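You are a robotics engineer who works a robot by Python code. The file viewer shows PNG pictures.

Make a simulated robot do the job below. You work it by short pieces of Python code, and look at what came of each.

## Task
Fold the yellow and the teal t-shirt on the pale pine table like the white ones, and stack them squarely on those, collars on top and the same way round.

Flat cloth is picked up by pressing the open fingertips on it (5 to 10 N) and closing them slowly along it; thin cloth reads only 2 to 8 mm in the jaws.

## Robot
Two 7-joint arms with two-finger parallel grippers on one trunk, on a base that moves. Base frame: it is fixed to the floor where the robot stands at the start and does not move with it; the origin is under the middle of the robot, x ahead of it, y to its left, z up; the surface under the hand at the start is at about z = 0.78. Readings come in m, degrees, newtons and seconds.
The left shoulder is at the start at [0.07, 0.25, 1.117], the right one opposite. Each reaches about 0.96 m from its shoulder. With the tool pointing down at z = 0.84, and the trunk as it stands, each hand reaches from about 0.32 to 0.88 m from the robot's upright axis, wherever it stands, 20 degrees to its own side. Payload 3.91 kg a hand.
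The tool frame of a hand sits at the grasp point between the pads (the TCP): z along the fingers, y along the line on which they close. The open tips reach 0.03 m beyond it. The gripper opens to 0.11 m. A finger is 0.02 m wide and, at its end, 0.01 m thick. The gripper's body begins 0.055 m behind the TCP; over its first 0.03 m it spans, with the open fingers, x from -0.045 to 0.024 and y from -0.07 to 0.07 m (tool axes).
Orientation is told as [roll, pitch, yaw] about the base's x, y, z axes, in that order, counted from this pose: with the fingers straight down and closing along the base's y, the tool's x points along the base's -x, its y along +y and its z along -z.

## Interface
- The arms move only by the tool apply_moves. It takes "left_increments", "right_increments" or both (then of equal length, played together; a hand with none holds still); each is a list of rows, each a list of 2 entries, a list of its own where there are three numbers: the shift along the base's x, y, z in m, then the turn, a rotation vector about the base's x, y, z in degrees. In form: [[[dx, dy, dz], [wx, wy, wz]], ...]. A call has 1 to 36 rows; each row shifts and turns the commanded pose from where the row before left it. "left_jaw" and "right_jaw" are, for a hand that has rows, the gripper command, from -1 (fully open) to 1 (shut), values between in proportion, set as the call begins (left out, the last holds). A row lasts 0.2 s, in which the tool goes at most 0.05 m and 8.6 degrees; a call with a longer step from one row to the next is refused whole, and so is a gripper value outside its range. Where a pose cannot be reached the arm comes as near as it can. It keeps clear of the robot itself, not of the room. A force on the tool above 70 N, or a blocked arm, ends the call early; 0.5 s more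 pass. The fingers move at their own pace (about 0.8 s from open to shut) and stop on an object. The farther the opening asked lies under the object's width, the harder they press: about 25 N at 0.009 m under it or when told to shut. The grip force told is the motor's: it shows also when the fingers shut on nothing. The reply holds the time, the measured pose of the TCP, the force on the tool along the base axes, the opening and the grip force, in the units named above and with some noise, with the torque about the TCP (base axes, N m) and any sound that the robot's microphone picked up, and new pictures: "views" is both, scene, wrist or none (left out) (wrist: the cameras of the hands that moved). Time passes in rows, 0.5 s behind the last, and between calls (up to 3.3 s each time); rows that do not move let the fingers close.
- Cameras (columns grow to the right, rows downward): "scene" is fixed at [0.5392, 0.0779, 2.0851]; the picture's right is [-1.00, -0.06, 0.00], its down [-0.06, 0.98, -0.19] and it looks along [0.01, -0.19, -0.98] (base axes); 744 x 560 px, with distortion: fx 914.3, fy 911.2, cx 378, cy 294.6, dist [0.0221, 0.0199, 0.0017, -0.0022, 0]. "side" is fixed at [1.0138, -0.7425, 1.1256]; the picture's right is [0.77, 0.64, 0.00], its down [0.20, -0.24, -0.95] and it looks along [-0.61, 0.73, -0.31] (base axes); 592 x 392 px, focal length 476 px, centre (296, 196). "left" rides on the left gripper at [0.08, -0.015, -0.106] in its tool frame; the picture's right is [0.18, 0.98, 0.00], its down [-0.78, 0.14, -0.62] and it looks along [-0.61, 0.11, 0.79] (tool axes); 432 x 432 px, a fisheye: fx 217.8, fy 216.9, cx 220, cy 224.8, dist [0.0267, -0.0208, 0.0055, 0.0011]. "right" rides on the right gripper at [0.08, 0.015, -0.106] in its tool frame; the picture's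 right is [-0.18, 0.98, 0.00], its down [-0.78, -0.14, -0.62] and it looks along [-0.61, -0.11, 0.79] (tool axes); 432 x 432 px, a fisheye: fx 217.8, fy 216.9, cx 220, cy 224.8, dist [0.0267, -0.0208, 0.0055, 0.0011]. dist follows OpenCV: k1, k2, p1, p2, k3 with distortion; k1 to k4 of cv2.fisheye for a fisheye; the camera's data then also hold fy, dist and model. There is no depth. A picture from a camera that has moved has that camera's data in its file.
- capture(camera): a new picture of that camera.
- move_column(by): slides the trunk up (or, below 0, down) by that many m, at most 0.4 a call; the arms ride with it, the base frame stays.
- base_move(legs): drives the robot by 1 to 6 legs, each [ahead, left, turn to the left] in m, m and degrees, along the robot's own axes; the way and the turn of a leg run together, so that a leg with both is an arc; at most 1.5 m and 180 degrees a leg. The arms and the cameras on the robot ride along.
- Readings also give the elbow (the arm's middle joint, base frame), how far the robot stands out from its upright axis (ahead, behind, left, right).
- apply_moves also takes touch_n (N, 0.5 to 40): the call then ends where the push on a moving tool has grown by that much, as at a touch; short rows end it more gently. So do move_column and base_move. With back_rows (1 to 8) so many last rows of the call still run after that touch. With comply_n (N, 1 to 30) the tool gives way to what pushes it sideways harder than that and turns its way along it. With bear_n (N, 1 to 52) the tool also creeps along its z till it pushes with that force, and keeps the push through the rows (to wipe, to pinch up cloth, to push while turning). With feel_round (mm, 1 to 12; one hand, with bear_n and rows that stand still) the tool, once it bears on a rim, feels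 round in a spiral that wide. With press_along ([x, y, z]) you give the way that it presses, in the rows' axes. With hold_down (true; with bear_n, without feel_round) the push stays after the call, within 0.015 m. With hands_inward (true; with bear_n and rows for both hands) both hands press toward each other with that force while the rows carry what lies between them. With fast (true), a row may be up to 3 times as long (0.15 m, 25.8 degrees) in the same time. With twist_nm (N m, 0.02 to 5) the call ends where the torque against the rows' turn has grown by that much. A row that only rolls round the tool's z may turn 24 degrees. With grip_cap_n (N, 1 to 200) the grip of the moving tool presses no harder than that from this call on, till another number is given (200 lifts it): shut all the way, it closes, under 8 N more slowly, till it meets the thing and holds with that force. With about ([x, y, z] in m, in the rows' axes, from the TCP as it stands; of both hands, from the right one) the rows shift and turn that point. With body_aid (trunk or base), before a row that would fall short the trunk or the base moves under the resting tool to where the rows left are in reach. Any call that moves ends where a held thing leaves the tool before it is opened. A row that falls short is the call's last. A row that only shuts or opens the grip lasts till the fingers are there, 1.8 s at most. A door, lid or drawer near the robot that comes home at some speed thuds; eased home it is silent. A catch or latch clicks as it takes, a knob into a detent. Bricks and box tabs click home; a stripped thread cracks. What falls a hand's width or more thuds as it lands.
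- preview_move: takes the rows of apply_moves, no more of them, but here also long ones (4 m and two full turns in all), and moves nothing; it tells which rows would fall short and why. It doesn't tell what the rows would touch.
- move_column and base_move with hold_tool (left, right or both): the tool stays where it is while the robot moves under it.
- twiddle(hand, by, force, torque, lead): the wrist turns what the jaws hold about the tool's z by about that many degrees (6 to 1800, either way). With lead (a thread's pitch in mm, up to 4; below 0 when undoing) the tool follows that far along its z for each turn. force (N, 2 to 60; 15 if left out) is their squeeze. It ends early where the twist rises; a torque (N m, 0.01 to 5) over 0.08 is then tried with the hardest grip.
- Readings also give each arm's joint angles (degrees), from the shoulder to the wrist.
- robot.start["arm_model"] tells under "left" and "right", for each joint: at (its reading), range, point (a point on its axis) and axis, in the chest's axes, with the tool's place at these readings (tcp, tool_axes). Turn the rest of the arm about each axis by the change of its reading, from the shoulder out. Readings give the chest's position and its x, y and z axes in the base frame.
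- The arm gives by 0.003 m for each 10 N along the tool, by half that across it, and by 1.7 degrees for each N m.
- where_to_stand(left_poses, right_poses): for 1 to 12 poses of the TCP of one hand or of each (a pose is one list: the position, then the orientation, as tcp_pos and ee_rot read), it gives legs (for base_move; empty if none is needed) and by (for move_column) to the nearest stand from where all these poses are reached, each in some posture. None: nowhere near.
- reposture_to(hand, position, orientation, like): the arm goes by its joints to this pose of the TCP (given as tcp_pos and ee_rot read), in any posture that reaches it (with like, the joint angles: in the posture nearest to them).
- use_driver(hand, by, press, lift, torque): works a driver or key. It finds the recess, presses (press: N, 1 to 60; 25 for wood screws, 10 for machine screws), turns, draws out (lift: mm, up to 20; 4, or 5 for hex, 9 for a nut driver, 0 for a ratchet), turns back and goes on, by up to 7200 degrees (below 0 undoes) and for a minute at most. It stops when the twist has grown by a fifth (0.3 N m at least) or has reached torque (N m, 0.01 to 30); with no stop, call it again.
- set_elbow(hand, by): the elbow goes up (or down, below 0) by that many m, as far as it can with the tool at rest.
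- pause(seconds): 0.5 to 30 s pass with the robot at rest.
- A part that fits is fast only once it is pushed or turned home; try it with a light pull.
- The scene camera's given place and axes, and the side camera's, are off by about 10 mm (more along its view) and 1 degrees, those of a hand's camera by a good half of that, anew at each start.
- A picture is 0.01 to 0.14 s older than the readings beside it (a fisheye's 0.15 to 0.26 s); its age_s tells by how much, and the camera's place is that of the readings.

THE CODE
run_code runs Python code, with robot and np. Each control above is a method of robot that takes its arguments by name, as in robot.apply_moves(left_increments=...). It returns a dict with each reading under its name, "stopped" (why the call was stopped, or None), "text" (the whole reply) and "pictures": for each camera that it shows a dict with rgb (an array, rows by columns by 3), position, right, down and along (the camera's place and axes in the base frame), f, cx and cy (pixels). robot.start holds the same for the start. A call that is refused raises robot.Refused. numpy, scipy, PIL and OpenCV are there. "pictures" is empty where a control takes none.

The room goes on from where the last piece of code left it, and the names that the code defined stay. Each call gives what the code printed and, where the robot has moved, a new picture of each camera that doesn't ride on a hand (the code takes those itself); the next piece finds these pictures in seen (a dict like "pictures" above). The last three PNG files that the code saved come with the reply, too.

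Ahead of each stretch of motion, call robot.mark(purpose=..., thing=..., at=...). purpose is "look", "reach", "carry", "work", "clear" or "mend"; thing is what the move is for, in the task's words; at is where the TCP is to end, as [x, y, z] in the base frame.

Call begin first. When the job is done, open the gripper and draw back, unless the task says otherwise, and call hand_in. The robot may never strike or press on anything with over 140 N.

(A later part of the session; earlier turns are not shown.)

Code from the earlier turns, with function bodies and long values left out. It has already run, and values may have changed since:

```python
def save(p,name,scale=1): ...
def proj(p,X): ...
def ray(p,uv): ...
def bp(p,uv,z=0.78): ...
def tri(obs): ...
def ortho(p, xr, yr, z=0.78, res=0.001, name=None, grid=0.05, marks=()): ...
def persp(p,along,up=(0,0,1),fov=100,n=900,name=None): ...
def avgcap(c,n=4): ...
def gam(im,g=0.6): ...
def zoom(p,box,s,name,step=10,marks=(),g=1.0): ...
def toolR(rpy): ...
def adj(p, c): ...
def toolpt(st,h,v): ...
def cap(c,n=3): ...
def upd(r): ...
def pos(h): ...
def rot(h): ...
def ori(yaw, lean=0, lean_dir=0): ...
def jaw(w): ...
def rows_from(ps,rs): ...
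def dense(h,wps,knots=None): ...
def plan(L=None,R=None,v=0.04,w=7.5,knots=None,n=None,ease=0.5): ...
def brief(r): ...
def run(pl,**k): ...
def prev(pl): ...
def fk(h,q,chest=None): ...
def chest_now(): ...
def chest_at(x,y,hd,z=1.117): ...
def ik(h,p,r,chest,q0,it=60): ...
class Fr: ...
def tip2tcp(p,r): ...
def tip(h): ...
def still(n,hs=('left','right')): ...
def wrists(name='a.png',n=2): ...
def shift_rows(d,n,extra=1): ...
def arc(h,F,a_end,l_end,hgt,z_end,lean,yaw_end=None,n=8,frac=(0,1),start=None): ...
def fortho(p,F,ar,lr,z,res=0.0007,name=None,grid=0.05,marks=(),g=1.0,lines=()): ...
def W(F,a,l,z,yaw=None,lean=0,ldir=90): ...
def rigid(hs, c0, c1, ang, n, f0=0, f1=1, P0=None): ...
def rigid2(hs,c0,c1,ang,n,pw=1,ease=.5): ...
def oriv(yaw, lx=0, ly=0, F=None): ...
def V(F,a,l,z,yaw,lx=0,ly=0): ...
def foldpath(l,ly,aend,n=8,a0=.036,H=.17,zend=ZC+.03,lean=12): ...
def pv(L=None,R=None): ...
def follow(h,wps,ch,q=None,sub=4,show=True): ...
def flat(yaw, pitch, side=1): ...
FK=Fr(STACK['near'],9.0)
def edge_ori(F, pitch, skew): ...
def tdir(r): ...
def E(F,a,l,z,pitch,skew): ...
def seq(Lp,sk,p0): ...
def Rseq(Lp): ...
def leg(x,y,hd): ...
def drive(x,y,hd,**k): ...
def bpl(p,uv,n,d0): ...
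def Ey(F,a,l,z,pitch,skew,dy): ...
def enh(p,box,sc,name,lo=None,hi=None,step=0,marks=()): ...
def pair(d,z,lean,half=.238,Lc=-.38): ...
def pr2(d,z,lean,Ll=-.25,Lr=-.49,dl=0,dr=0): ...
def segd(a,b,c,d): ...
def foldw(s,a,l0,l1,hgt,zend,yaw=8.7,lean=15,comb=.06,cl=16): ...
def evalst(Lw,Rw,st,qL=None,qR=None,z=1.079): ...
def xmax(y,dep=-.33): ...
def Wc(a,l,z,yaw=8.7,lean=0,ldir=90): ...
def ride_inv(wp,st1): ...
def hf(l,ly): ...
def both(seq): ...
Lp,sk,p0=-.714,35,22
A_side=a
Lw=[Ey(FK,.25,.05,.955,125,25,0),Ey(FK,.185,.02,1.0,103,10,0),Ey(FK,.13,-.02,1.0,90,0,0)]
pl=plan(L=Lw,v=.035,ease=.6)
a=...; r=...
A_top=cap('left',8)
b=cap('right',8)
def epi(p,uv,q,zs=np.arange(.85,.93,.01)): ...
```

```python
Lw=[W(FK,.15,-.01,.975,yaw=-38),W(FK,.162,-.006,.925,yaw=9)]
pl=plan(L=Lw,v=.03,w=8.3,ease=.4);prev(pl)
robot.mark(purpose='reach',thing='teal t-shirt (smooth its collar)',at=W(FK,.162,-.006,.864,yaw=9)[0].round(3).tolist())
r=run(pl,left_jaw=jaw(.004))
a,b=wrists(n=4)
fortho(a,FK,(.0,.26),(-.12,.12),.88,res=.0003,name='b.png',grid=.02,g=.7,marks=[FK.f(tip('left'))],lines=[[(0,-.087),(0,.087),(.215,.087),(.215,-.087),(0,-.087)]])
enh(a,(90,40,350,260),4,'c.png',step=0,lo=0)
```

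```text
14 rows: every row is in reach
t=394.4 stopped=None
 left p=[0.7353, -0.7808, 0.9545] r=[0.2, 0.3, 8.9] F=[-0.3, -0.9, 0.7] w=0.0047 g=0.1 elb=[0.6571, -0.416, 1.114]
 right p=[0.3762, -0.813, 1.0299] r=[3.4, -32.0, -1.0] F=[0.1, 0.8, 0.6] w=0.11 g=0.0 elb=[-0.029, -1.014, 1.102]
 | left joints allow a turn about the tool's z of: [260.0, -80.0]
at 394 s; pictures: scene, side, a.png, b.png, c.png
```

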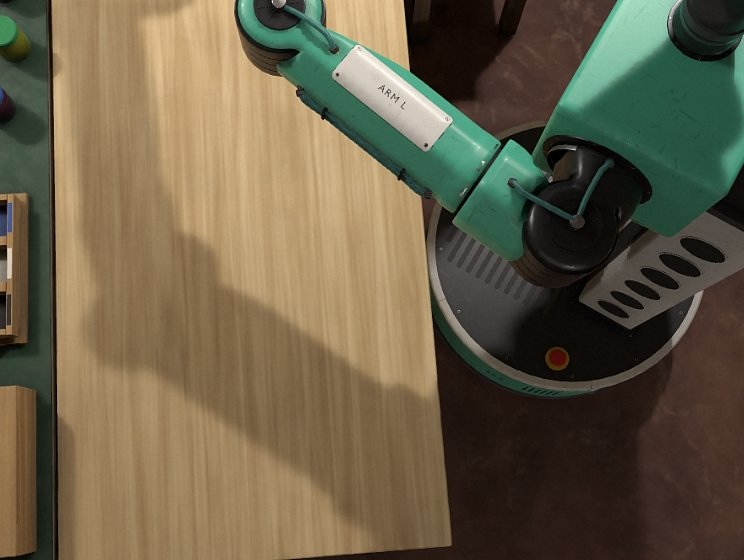

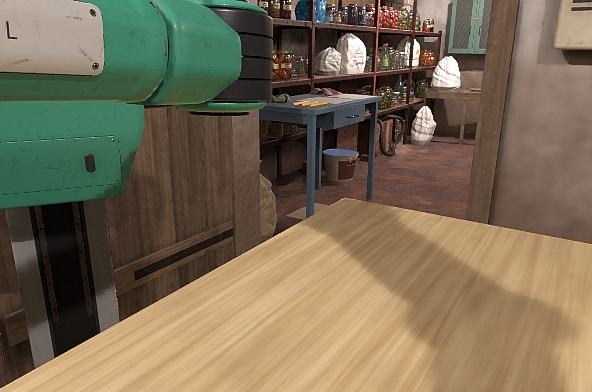

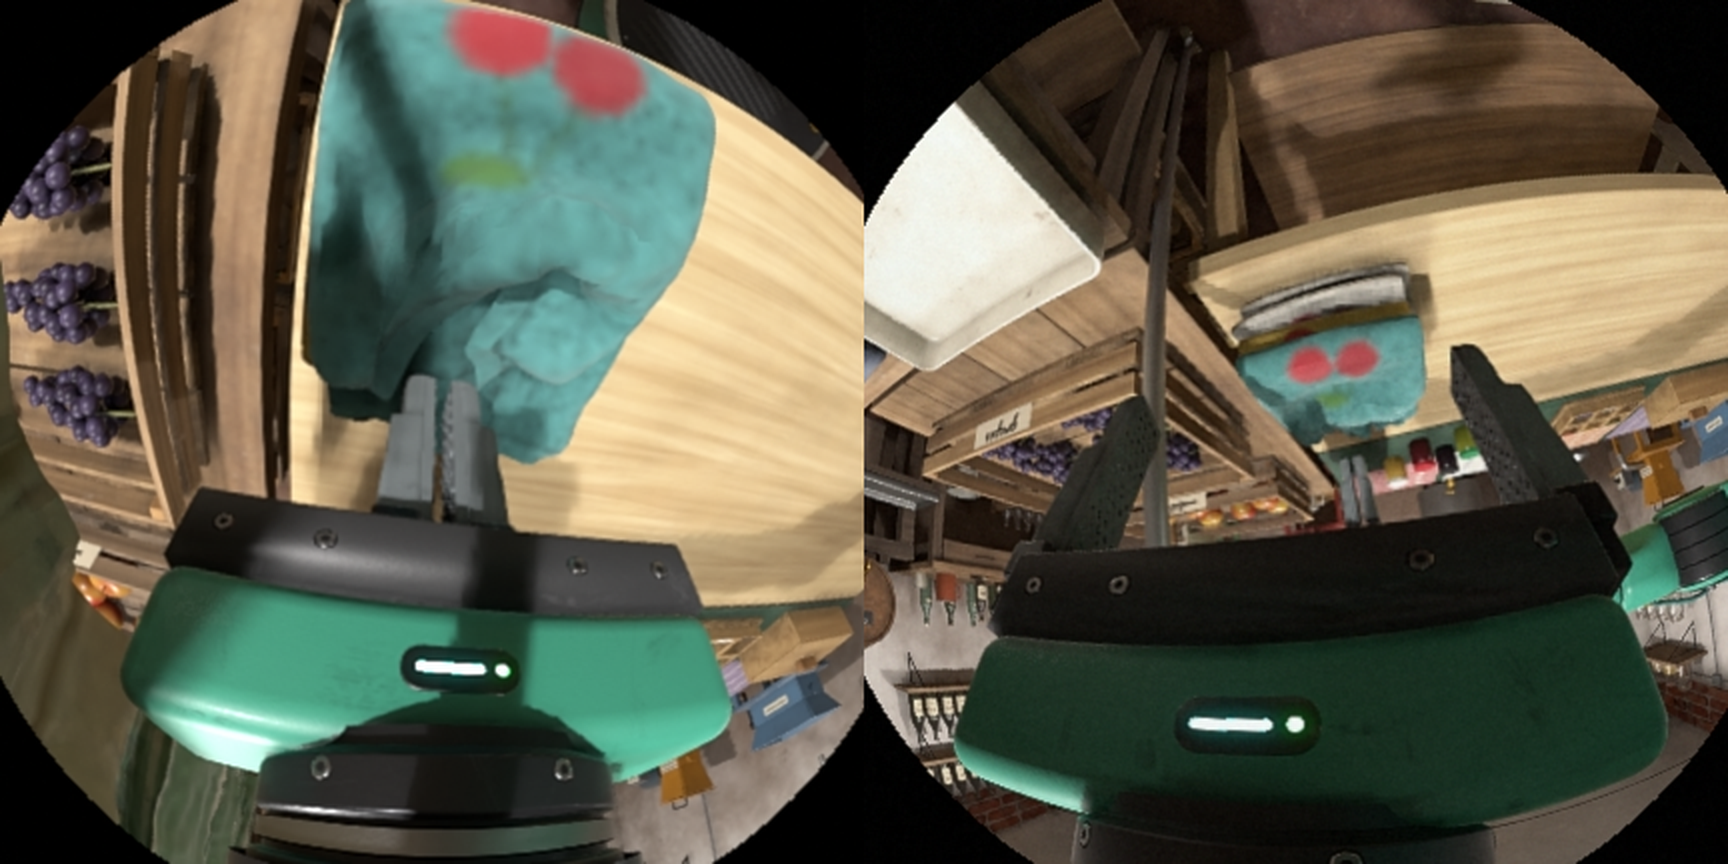

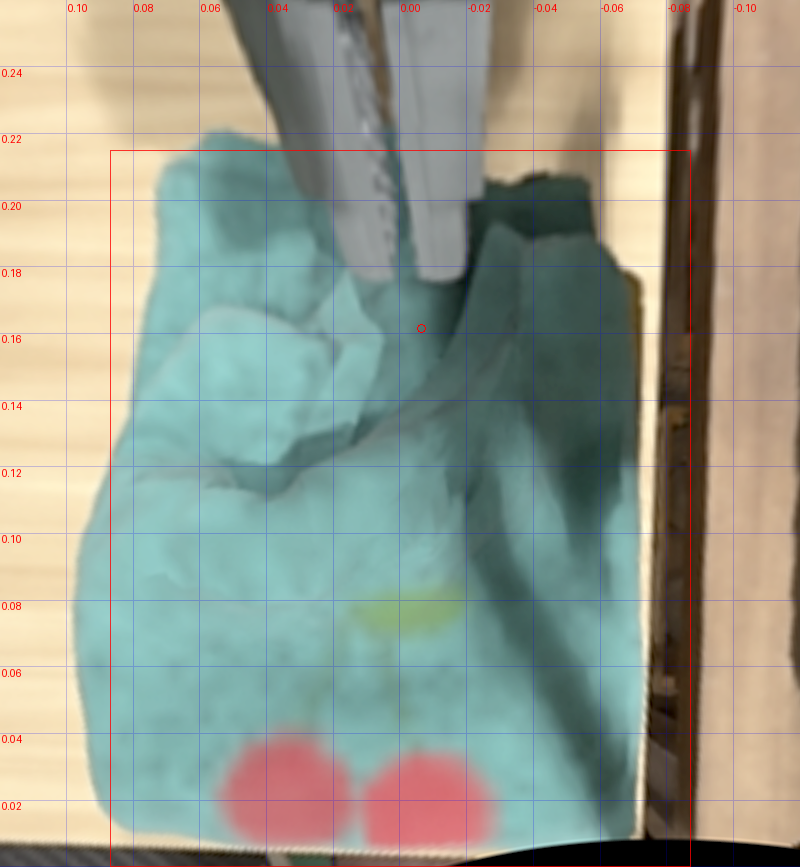

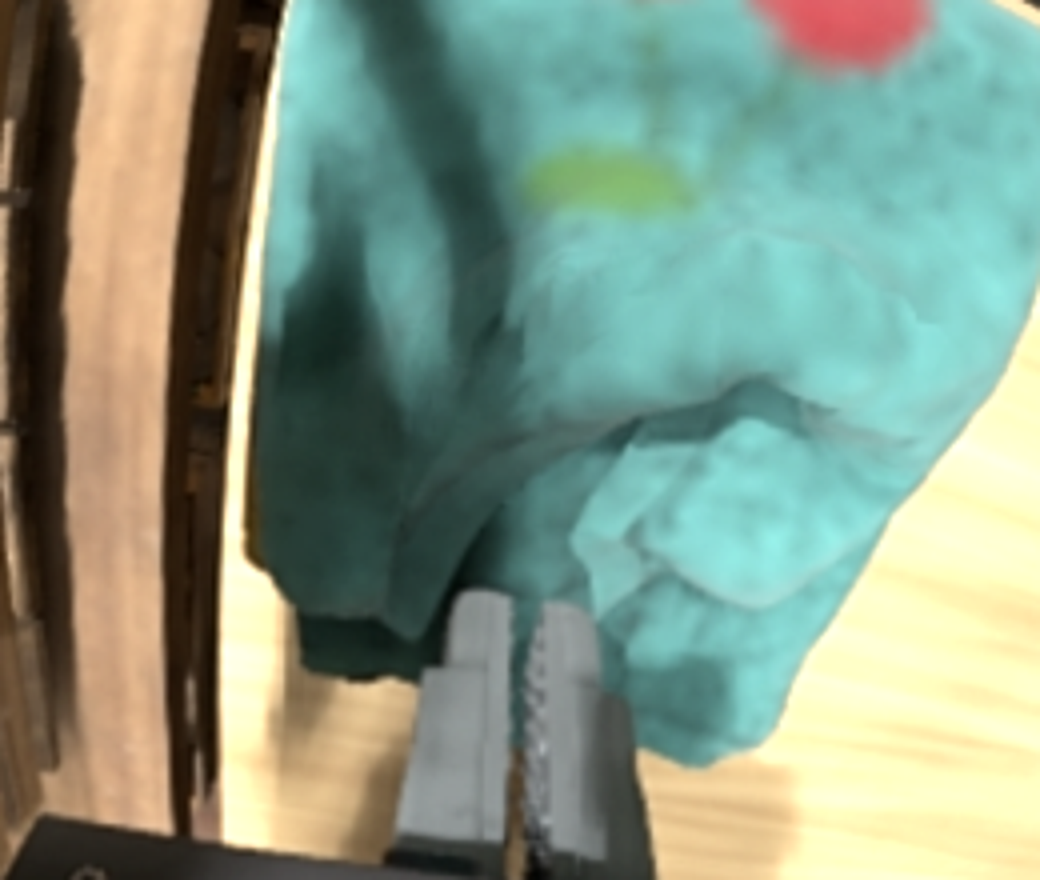

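```python
r=run(plan(L=[W(FK,.166,-.005,.866,yaw=9)],v=.016,ease=.8))
robot.mark(purpose='work',thing='teal t-shirt (spread its collar)',at=W(FK,.183,.006,.866,yaw=9)[0].round(3).tolist())
d=np.r_[FK.ax*.007+FK.lat*.006,0]
r=run({'left_increments':shift_rows(d,2,0)},left_jaw=jaw(.042))
a,b=wrists(n=3)
fortho(a,FK,(.0,.26),(-.12,.12),.88,res=.0003,name='b.png',grid=.02,g=.7,marks=[FK.f(tip('left'))],lines=[[(0,-.087),(0,.087),(.215,.087),(.215,-.087),(0,-.087)]])
enh(a,(90,40,350,260),4,'c.png',step=0,lo=0)
```

```text
t=396.2 stopped=None
 left p=[0.7386, -0.7786, 0.8961] r=[-0.1, -0.2, 8.9] F=[-0.5, -0.6, 0.8] w=0.0039 g=0.1 elb=[0.663, -0.411, 1.085]
 right p=[0.3761, -0.8131, 1.0299] r=[3.4, -32.0, -1.0] F=[-0.1, 0.8, 0.5] w=0.11 g=0.1 elb=[-0.03, -1.0132, 1.1041]
 | left joints allow a turn about the tool's z of: [260.0, -80.0]
t=397.3 stopped=None
 left p=[0.7449, -0.7708, 0.8961] r=[-0.1, -0.1, 8.9] F=[-0.6, -0.6, 0.7] w=0.0421 g=0.0 elb=[0.667, -0.4039, 1.0842]
 right p=[0.3763, -0.8129, 1.0299] r=[3.4, -32.0, -0.9] F=[0.0, 0.8, 0.3] w=0.11 g=0.1 elb=[-0.03, -1.0132, 1.1041]
 | left joints allow a turn about the tool's z of: [260.0, -80.0]
at 400 s; pictures: scene, side, a.png, b.png, c.png
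```

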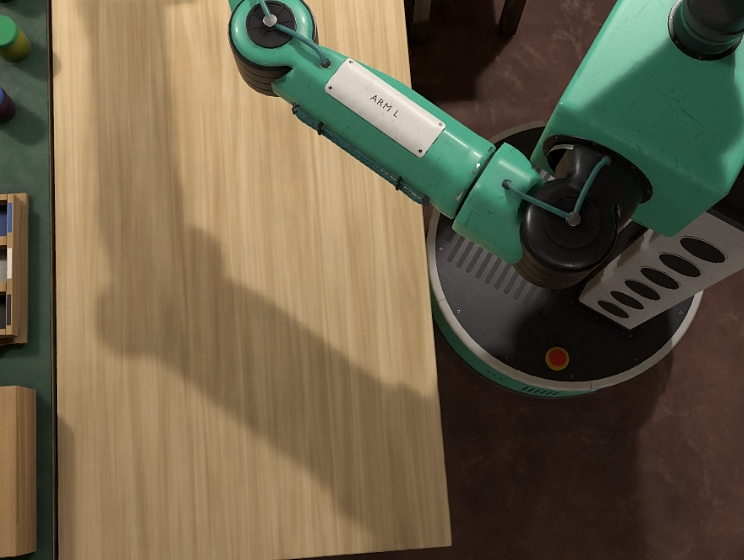

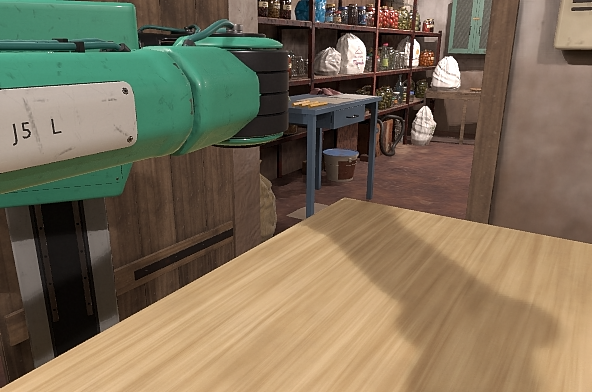

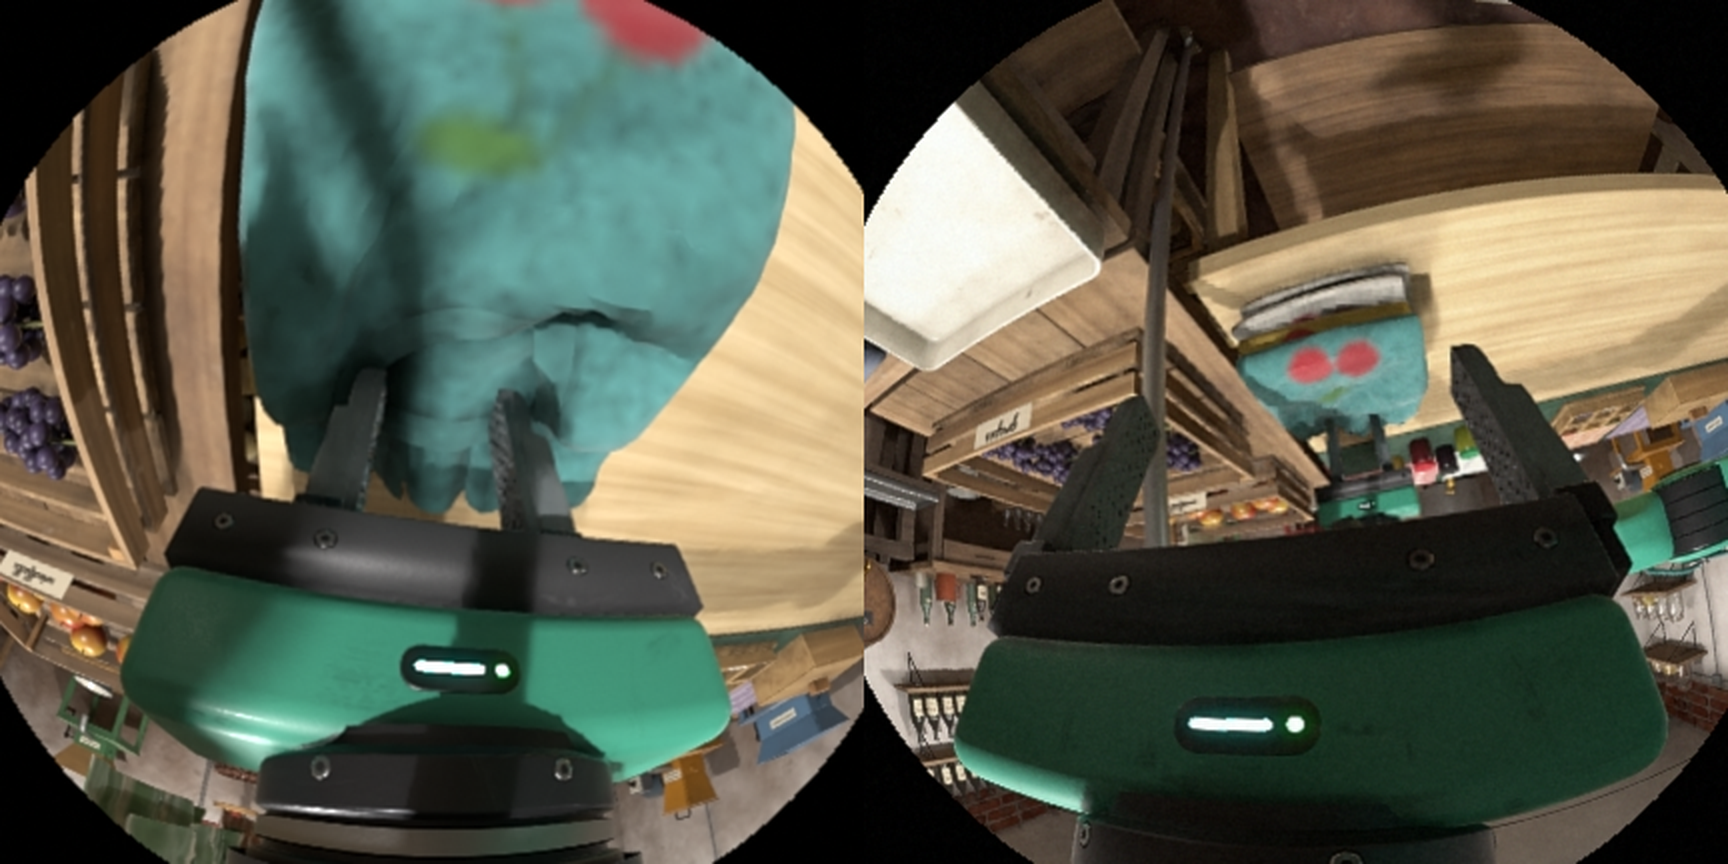

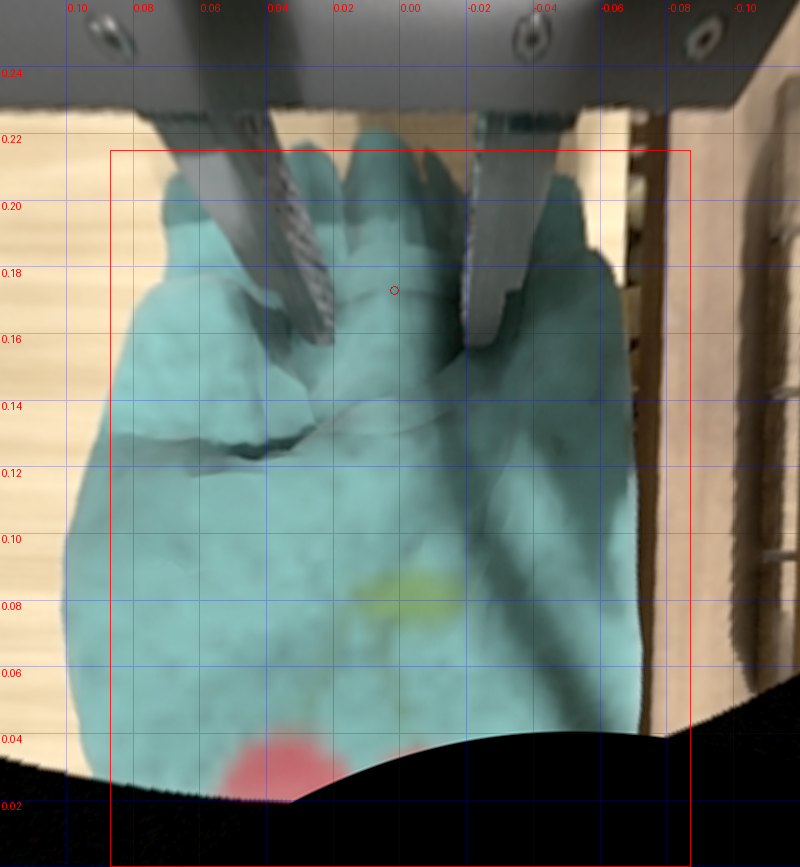

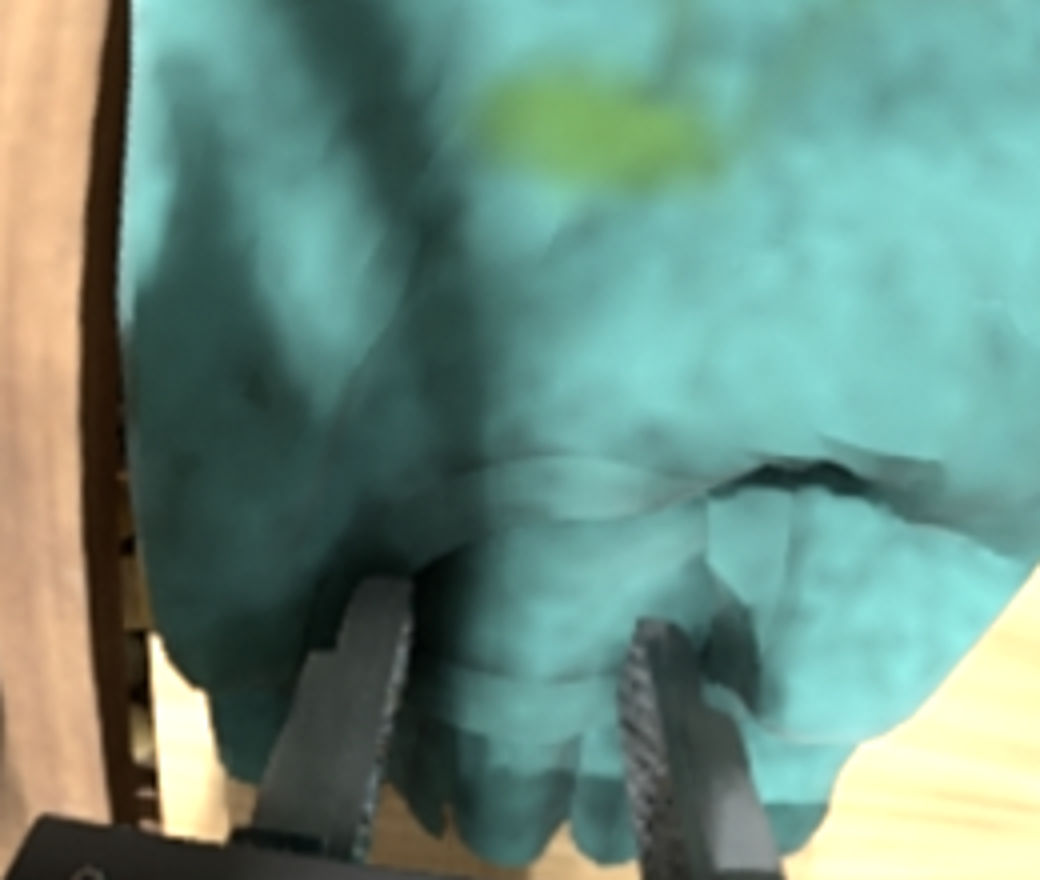

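```python
d=np.r_[FK.ax*.016+FK.lat*.001,0]
r=run({'left_increments':shift_rows(d,2,0)},left_jaw=jaw(.086))
a,b=wrists(n=3)
fortho(a,FK,(.0,.26),(-.12,.12),.875,res=.0003,name='b.png',grid=.02,g=.7,marks=[FK.f(tip('left'))],lines=[[(0,-.087),(0,.087),(.215,.087),(.215,-.087),(0,-.087)]])
enh(b,(180,130,290,235),9,'c.png',step=10,lo=0)
```

```text
t=405.2 stopped=None
 left p=[0.7606, -0.7678, 0.8957] r=[0.1, -0.1, 8.9] F=[-0.5, -0.7, 0.5] w=0.0866 g=0.1 elb=[0.6671, -0.4048, 1.084]
 right p=[0.3762, -0.813, 1.0299] r=[3.4, -32.0, -0.9] F=[0.0, 0.9, 0.4] w=0.11 g=0.1 elb=[-0.03, -1.0132, 1.1041]
 | left joints allow a turn about the tool's z of: [260.0, -80.0]
at 406 s; pictures: scene, side, a.png, b.png, c.png
```

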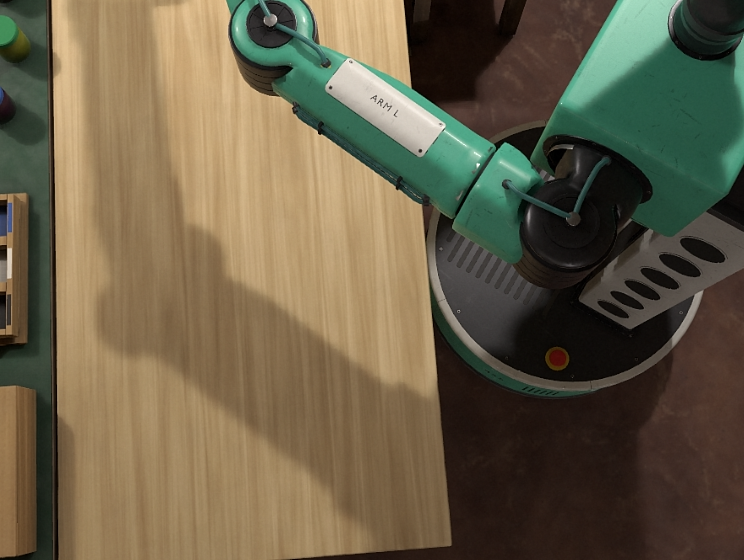

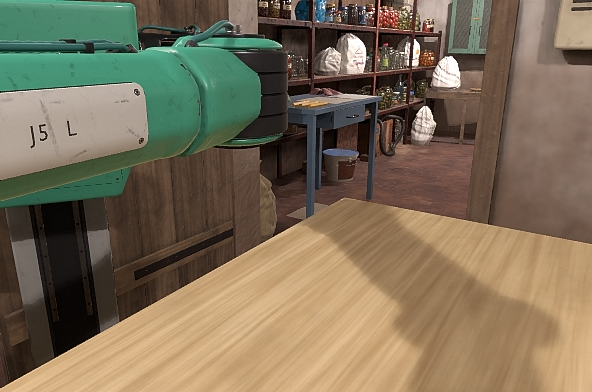

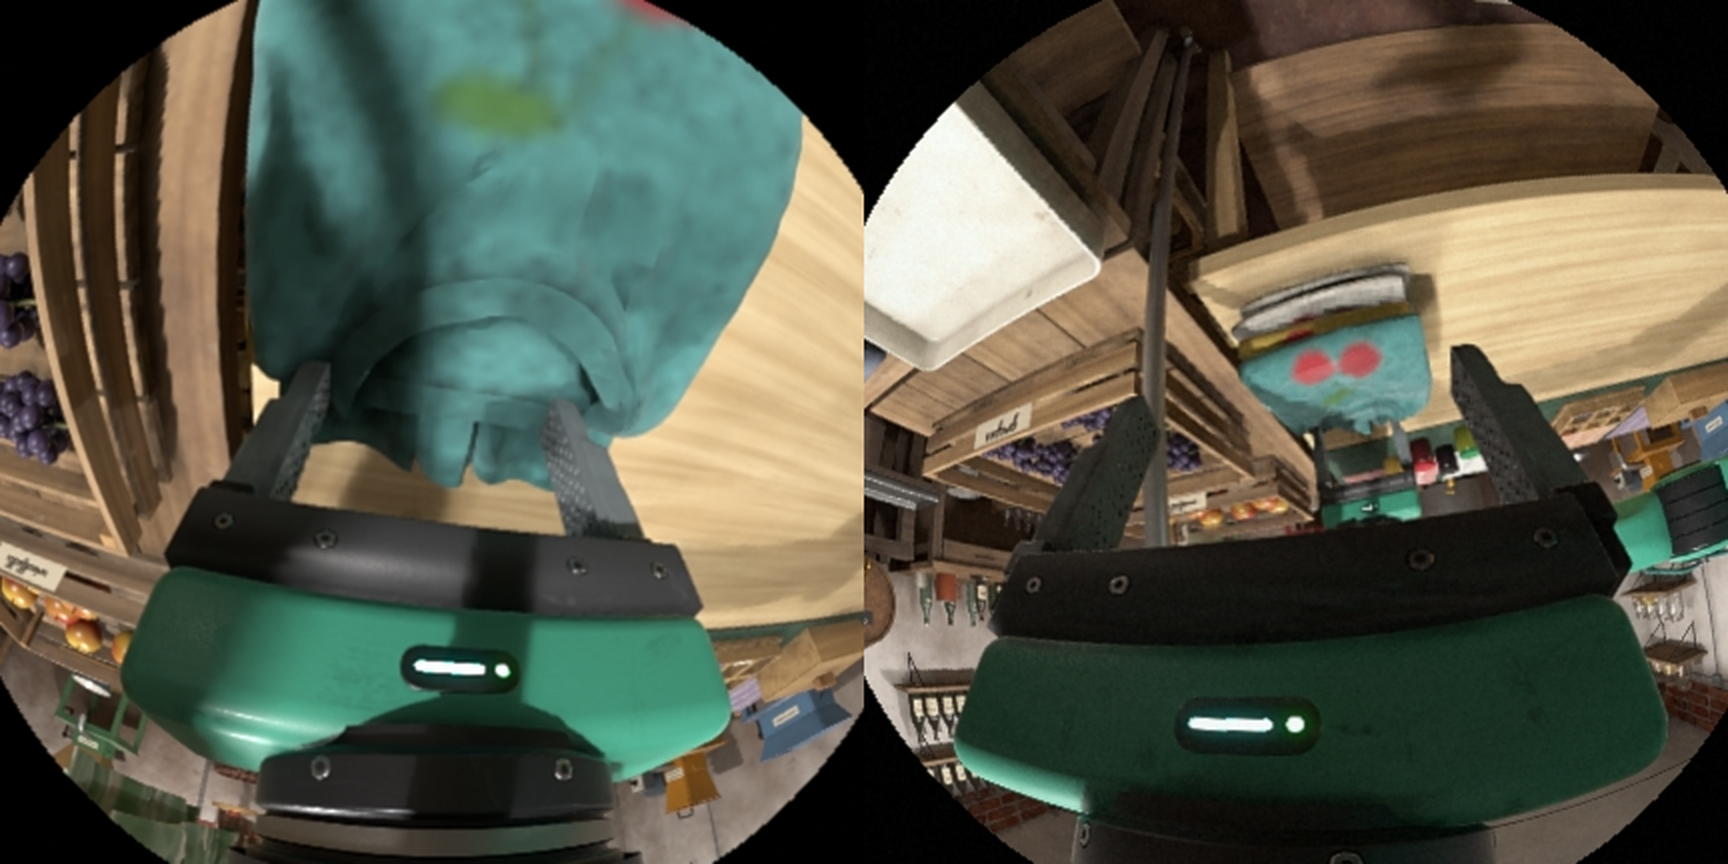

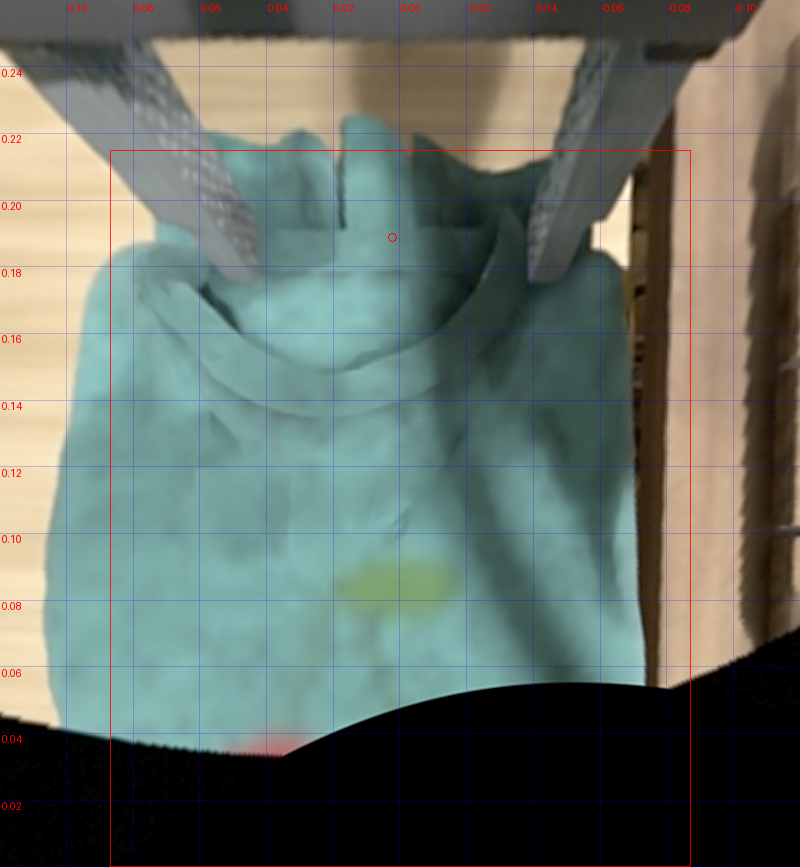

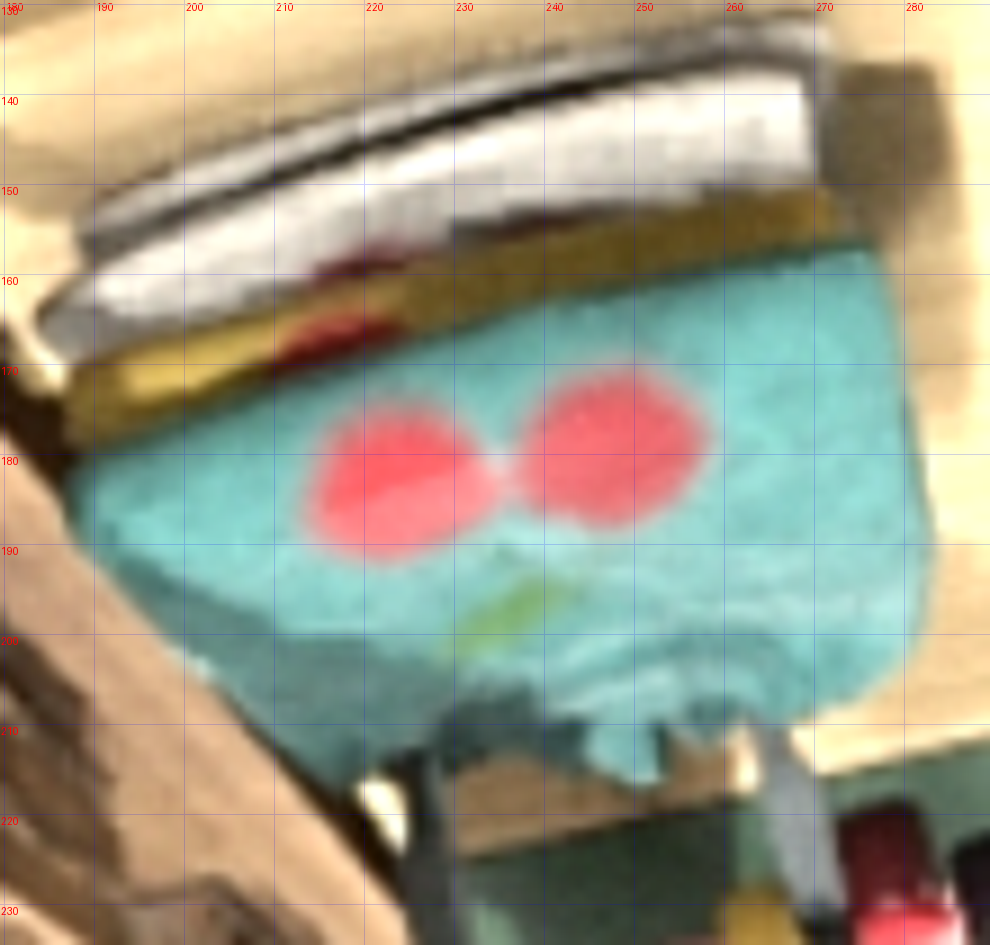

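```python
for z in (.85,.86):
    print(z,'teal near corners',[FK.f(bp(b,uv,z)).round(3) for uv in [(276,157),(188,181)]])
print('left edge',[FK.f(bp(b,(283,190),z)).round(3) for z in(.87,.88,.89)])
t=FK.f(tip('left'));print(t)
Lw=[W(FK,t[0]+.001,t[1]-.002,.861,yaw=9),W(FK,t[0]+.004,t[1]-.012,.860,yaw=9)]
r=run(plan(L=Lw,v=.005,ease=.3))
a,b=wrists(n=3)
fortho(a,FK,(.0,.26),(-.12,.12),.875,res=.0003,name='b.png',grid=.02,g=.7,marks=[FK.f(tip('left'))],lines=[[(0,-.087),(0,.087),(.215,.087),(.215,-.087),(0,-.087)]])
enh(b,(180,130,290,235),9,'c.png',step=10,lo=0)
```

```text
0.85 teal near corners [array([0.014, 0.089]), array([ 0.014, -0.081])]
0.86 teal near corners [array([-0.   ,  0.088]), array([ 0.   , -0.075])]
left edge [array([0.112, 0.094]), array([0.092, 0.092]), array([0.071, 0.09 ])]
[0.18882022 0.00224953]
t=407.1 stopped=None
 left p=[0.7662, -0.7786, 0.8899] r=[-0.2, 0.0, 9.0] F=[-0.4, -0.5, 0.8] w=0.0866 g=0.0 elb=[0.657, -0.419, 1.0802]
 right p=[0.3762, -0.8131, 1.0299] r=[3.4, -32.0, -1.0] F=[0.0, 0.9, 0.5] w=0.11 g=0.1 elb=[-0.03, -1.0132, 1.1041]
 | left joints allow a turn about the tool's z of: [250.0, -80.0]
at 408 s; pictures: scene, side, a.png, b.png, c.png
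```

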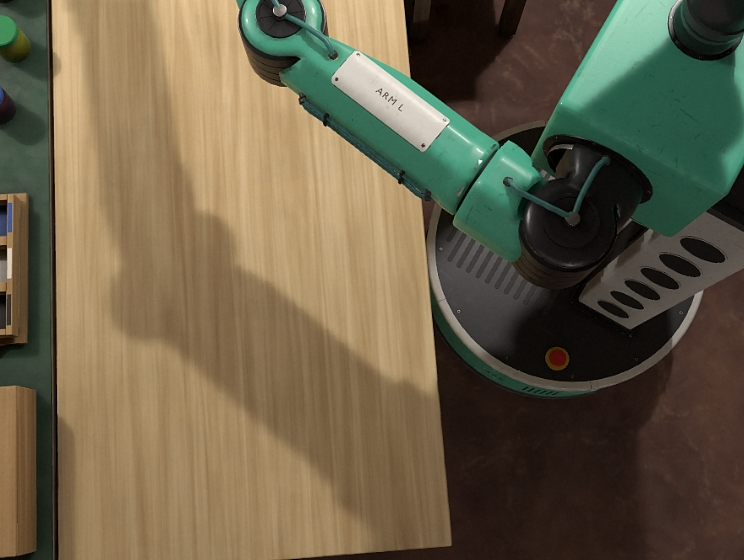

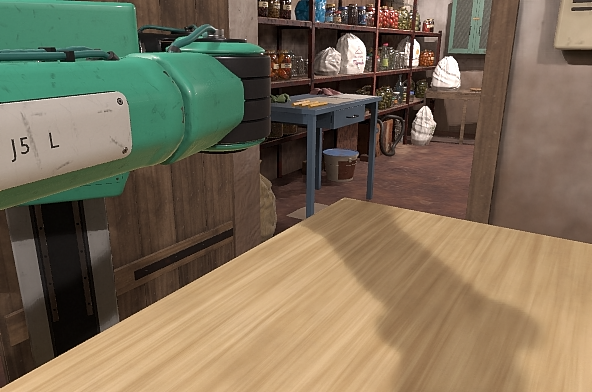

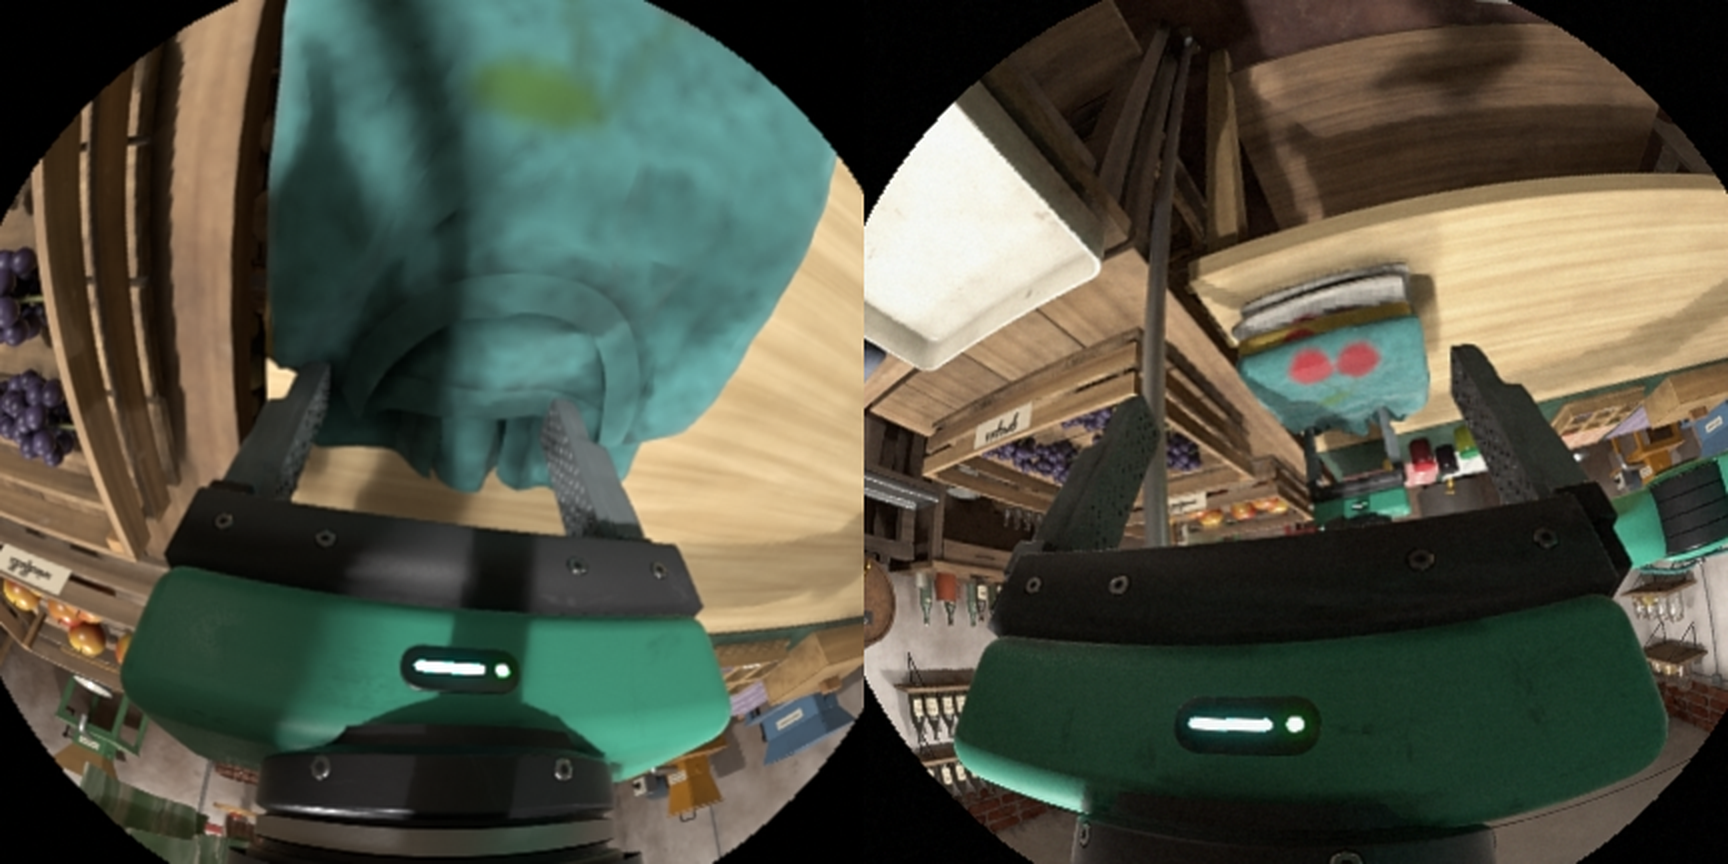

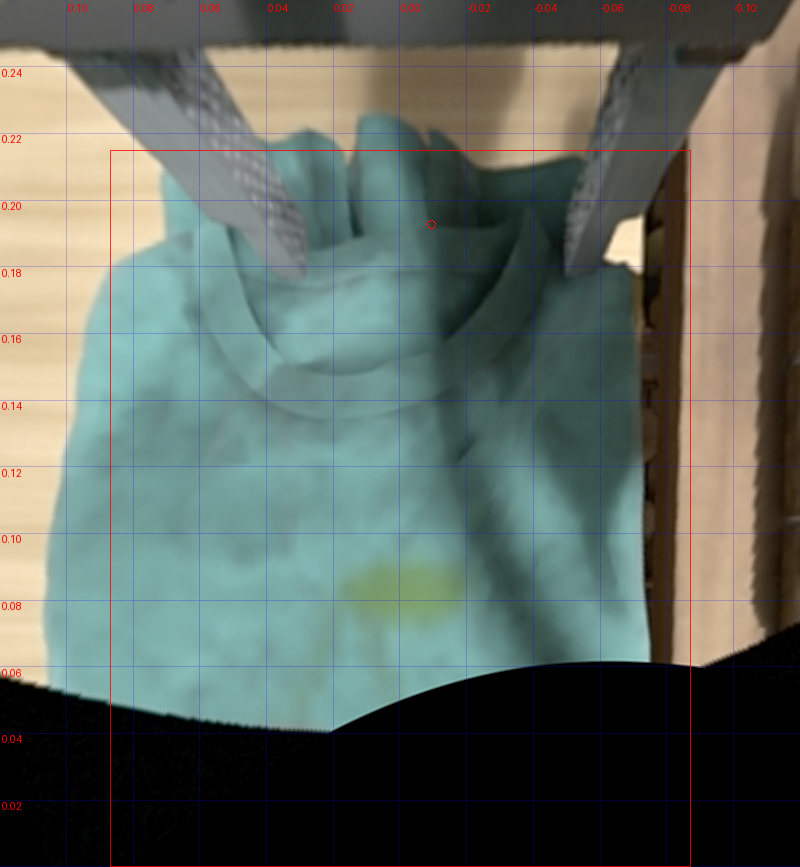

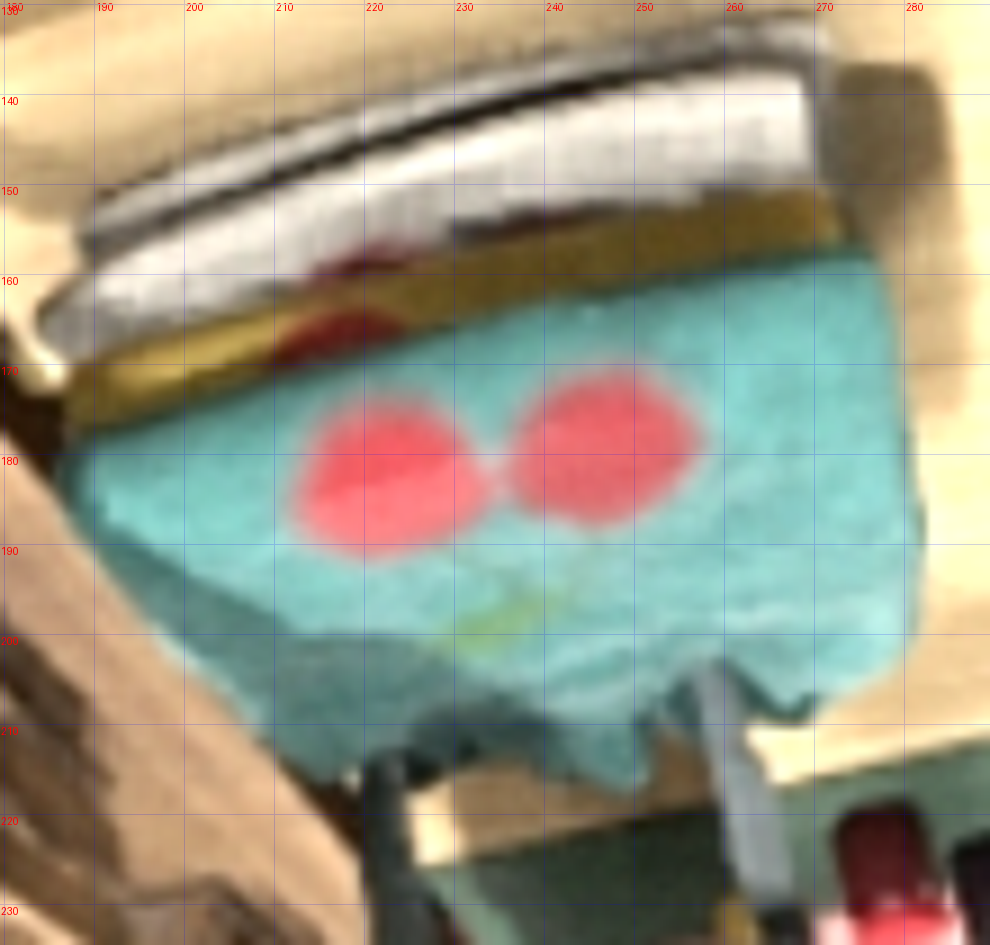

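```python
t=FK.f(tip('left'))
Lw=[W(FK,t[0],t[1],.90,yaw=9),W(FK,t[0]-.002,t[1]+.012,1.02,yaw=9)]
robot.mark(purpose='clear',thing='teal t-shirt',at=Lw[-1][0].round(3).tolist())
r=run(plan(L=Lw,v=.035,ease=.8))
a,b=wrists(n=6)
fortho(a,FK,(-.06,.3),(-.16,.16),.87,res=.0004,name='b.png',grid=.02,g=.75,lines=[[(0,-.087),(0,.087),(.215,.087),(.215,-.087),(0,-.087)]])
enh(b,(170,120,300,235),8,'c.png',step=10,lo=0)
```

```text
t=409.7 stopped=None
 left p=[0.7626, -0.7676, 1.0505] r=[-0.3, 0.0, 8.8] F=[-0.6, -0.5, 0.3] w=0.0866 g=0.0 elb=[0.646, -0.4181, 1.1661]
 right p=[0.3762, -0.8129, 1.0299] r=[3.4, -32.0, -0.9] F=[-0.2, 0.6, 0.2] w=0.11 g=0.1 elb=[-0.0292, -1.0141, 1.1021]
 | left joints allow a turn about the tool's z of: [250.0, -90.0]
at 410 s; pictures: scene, side, a.png, b.png, c.png
```

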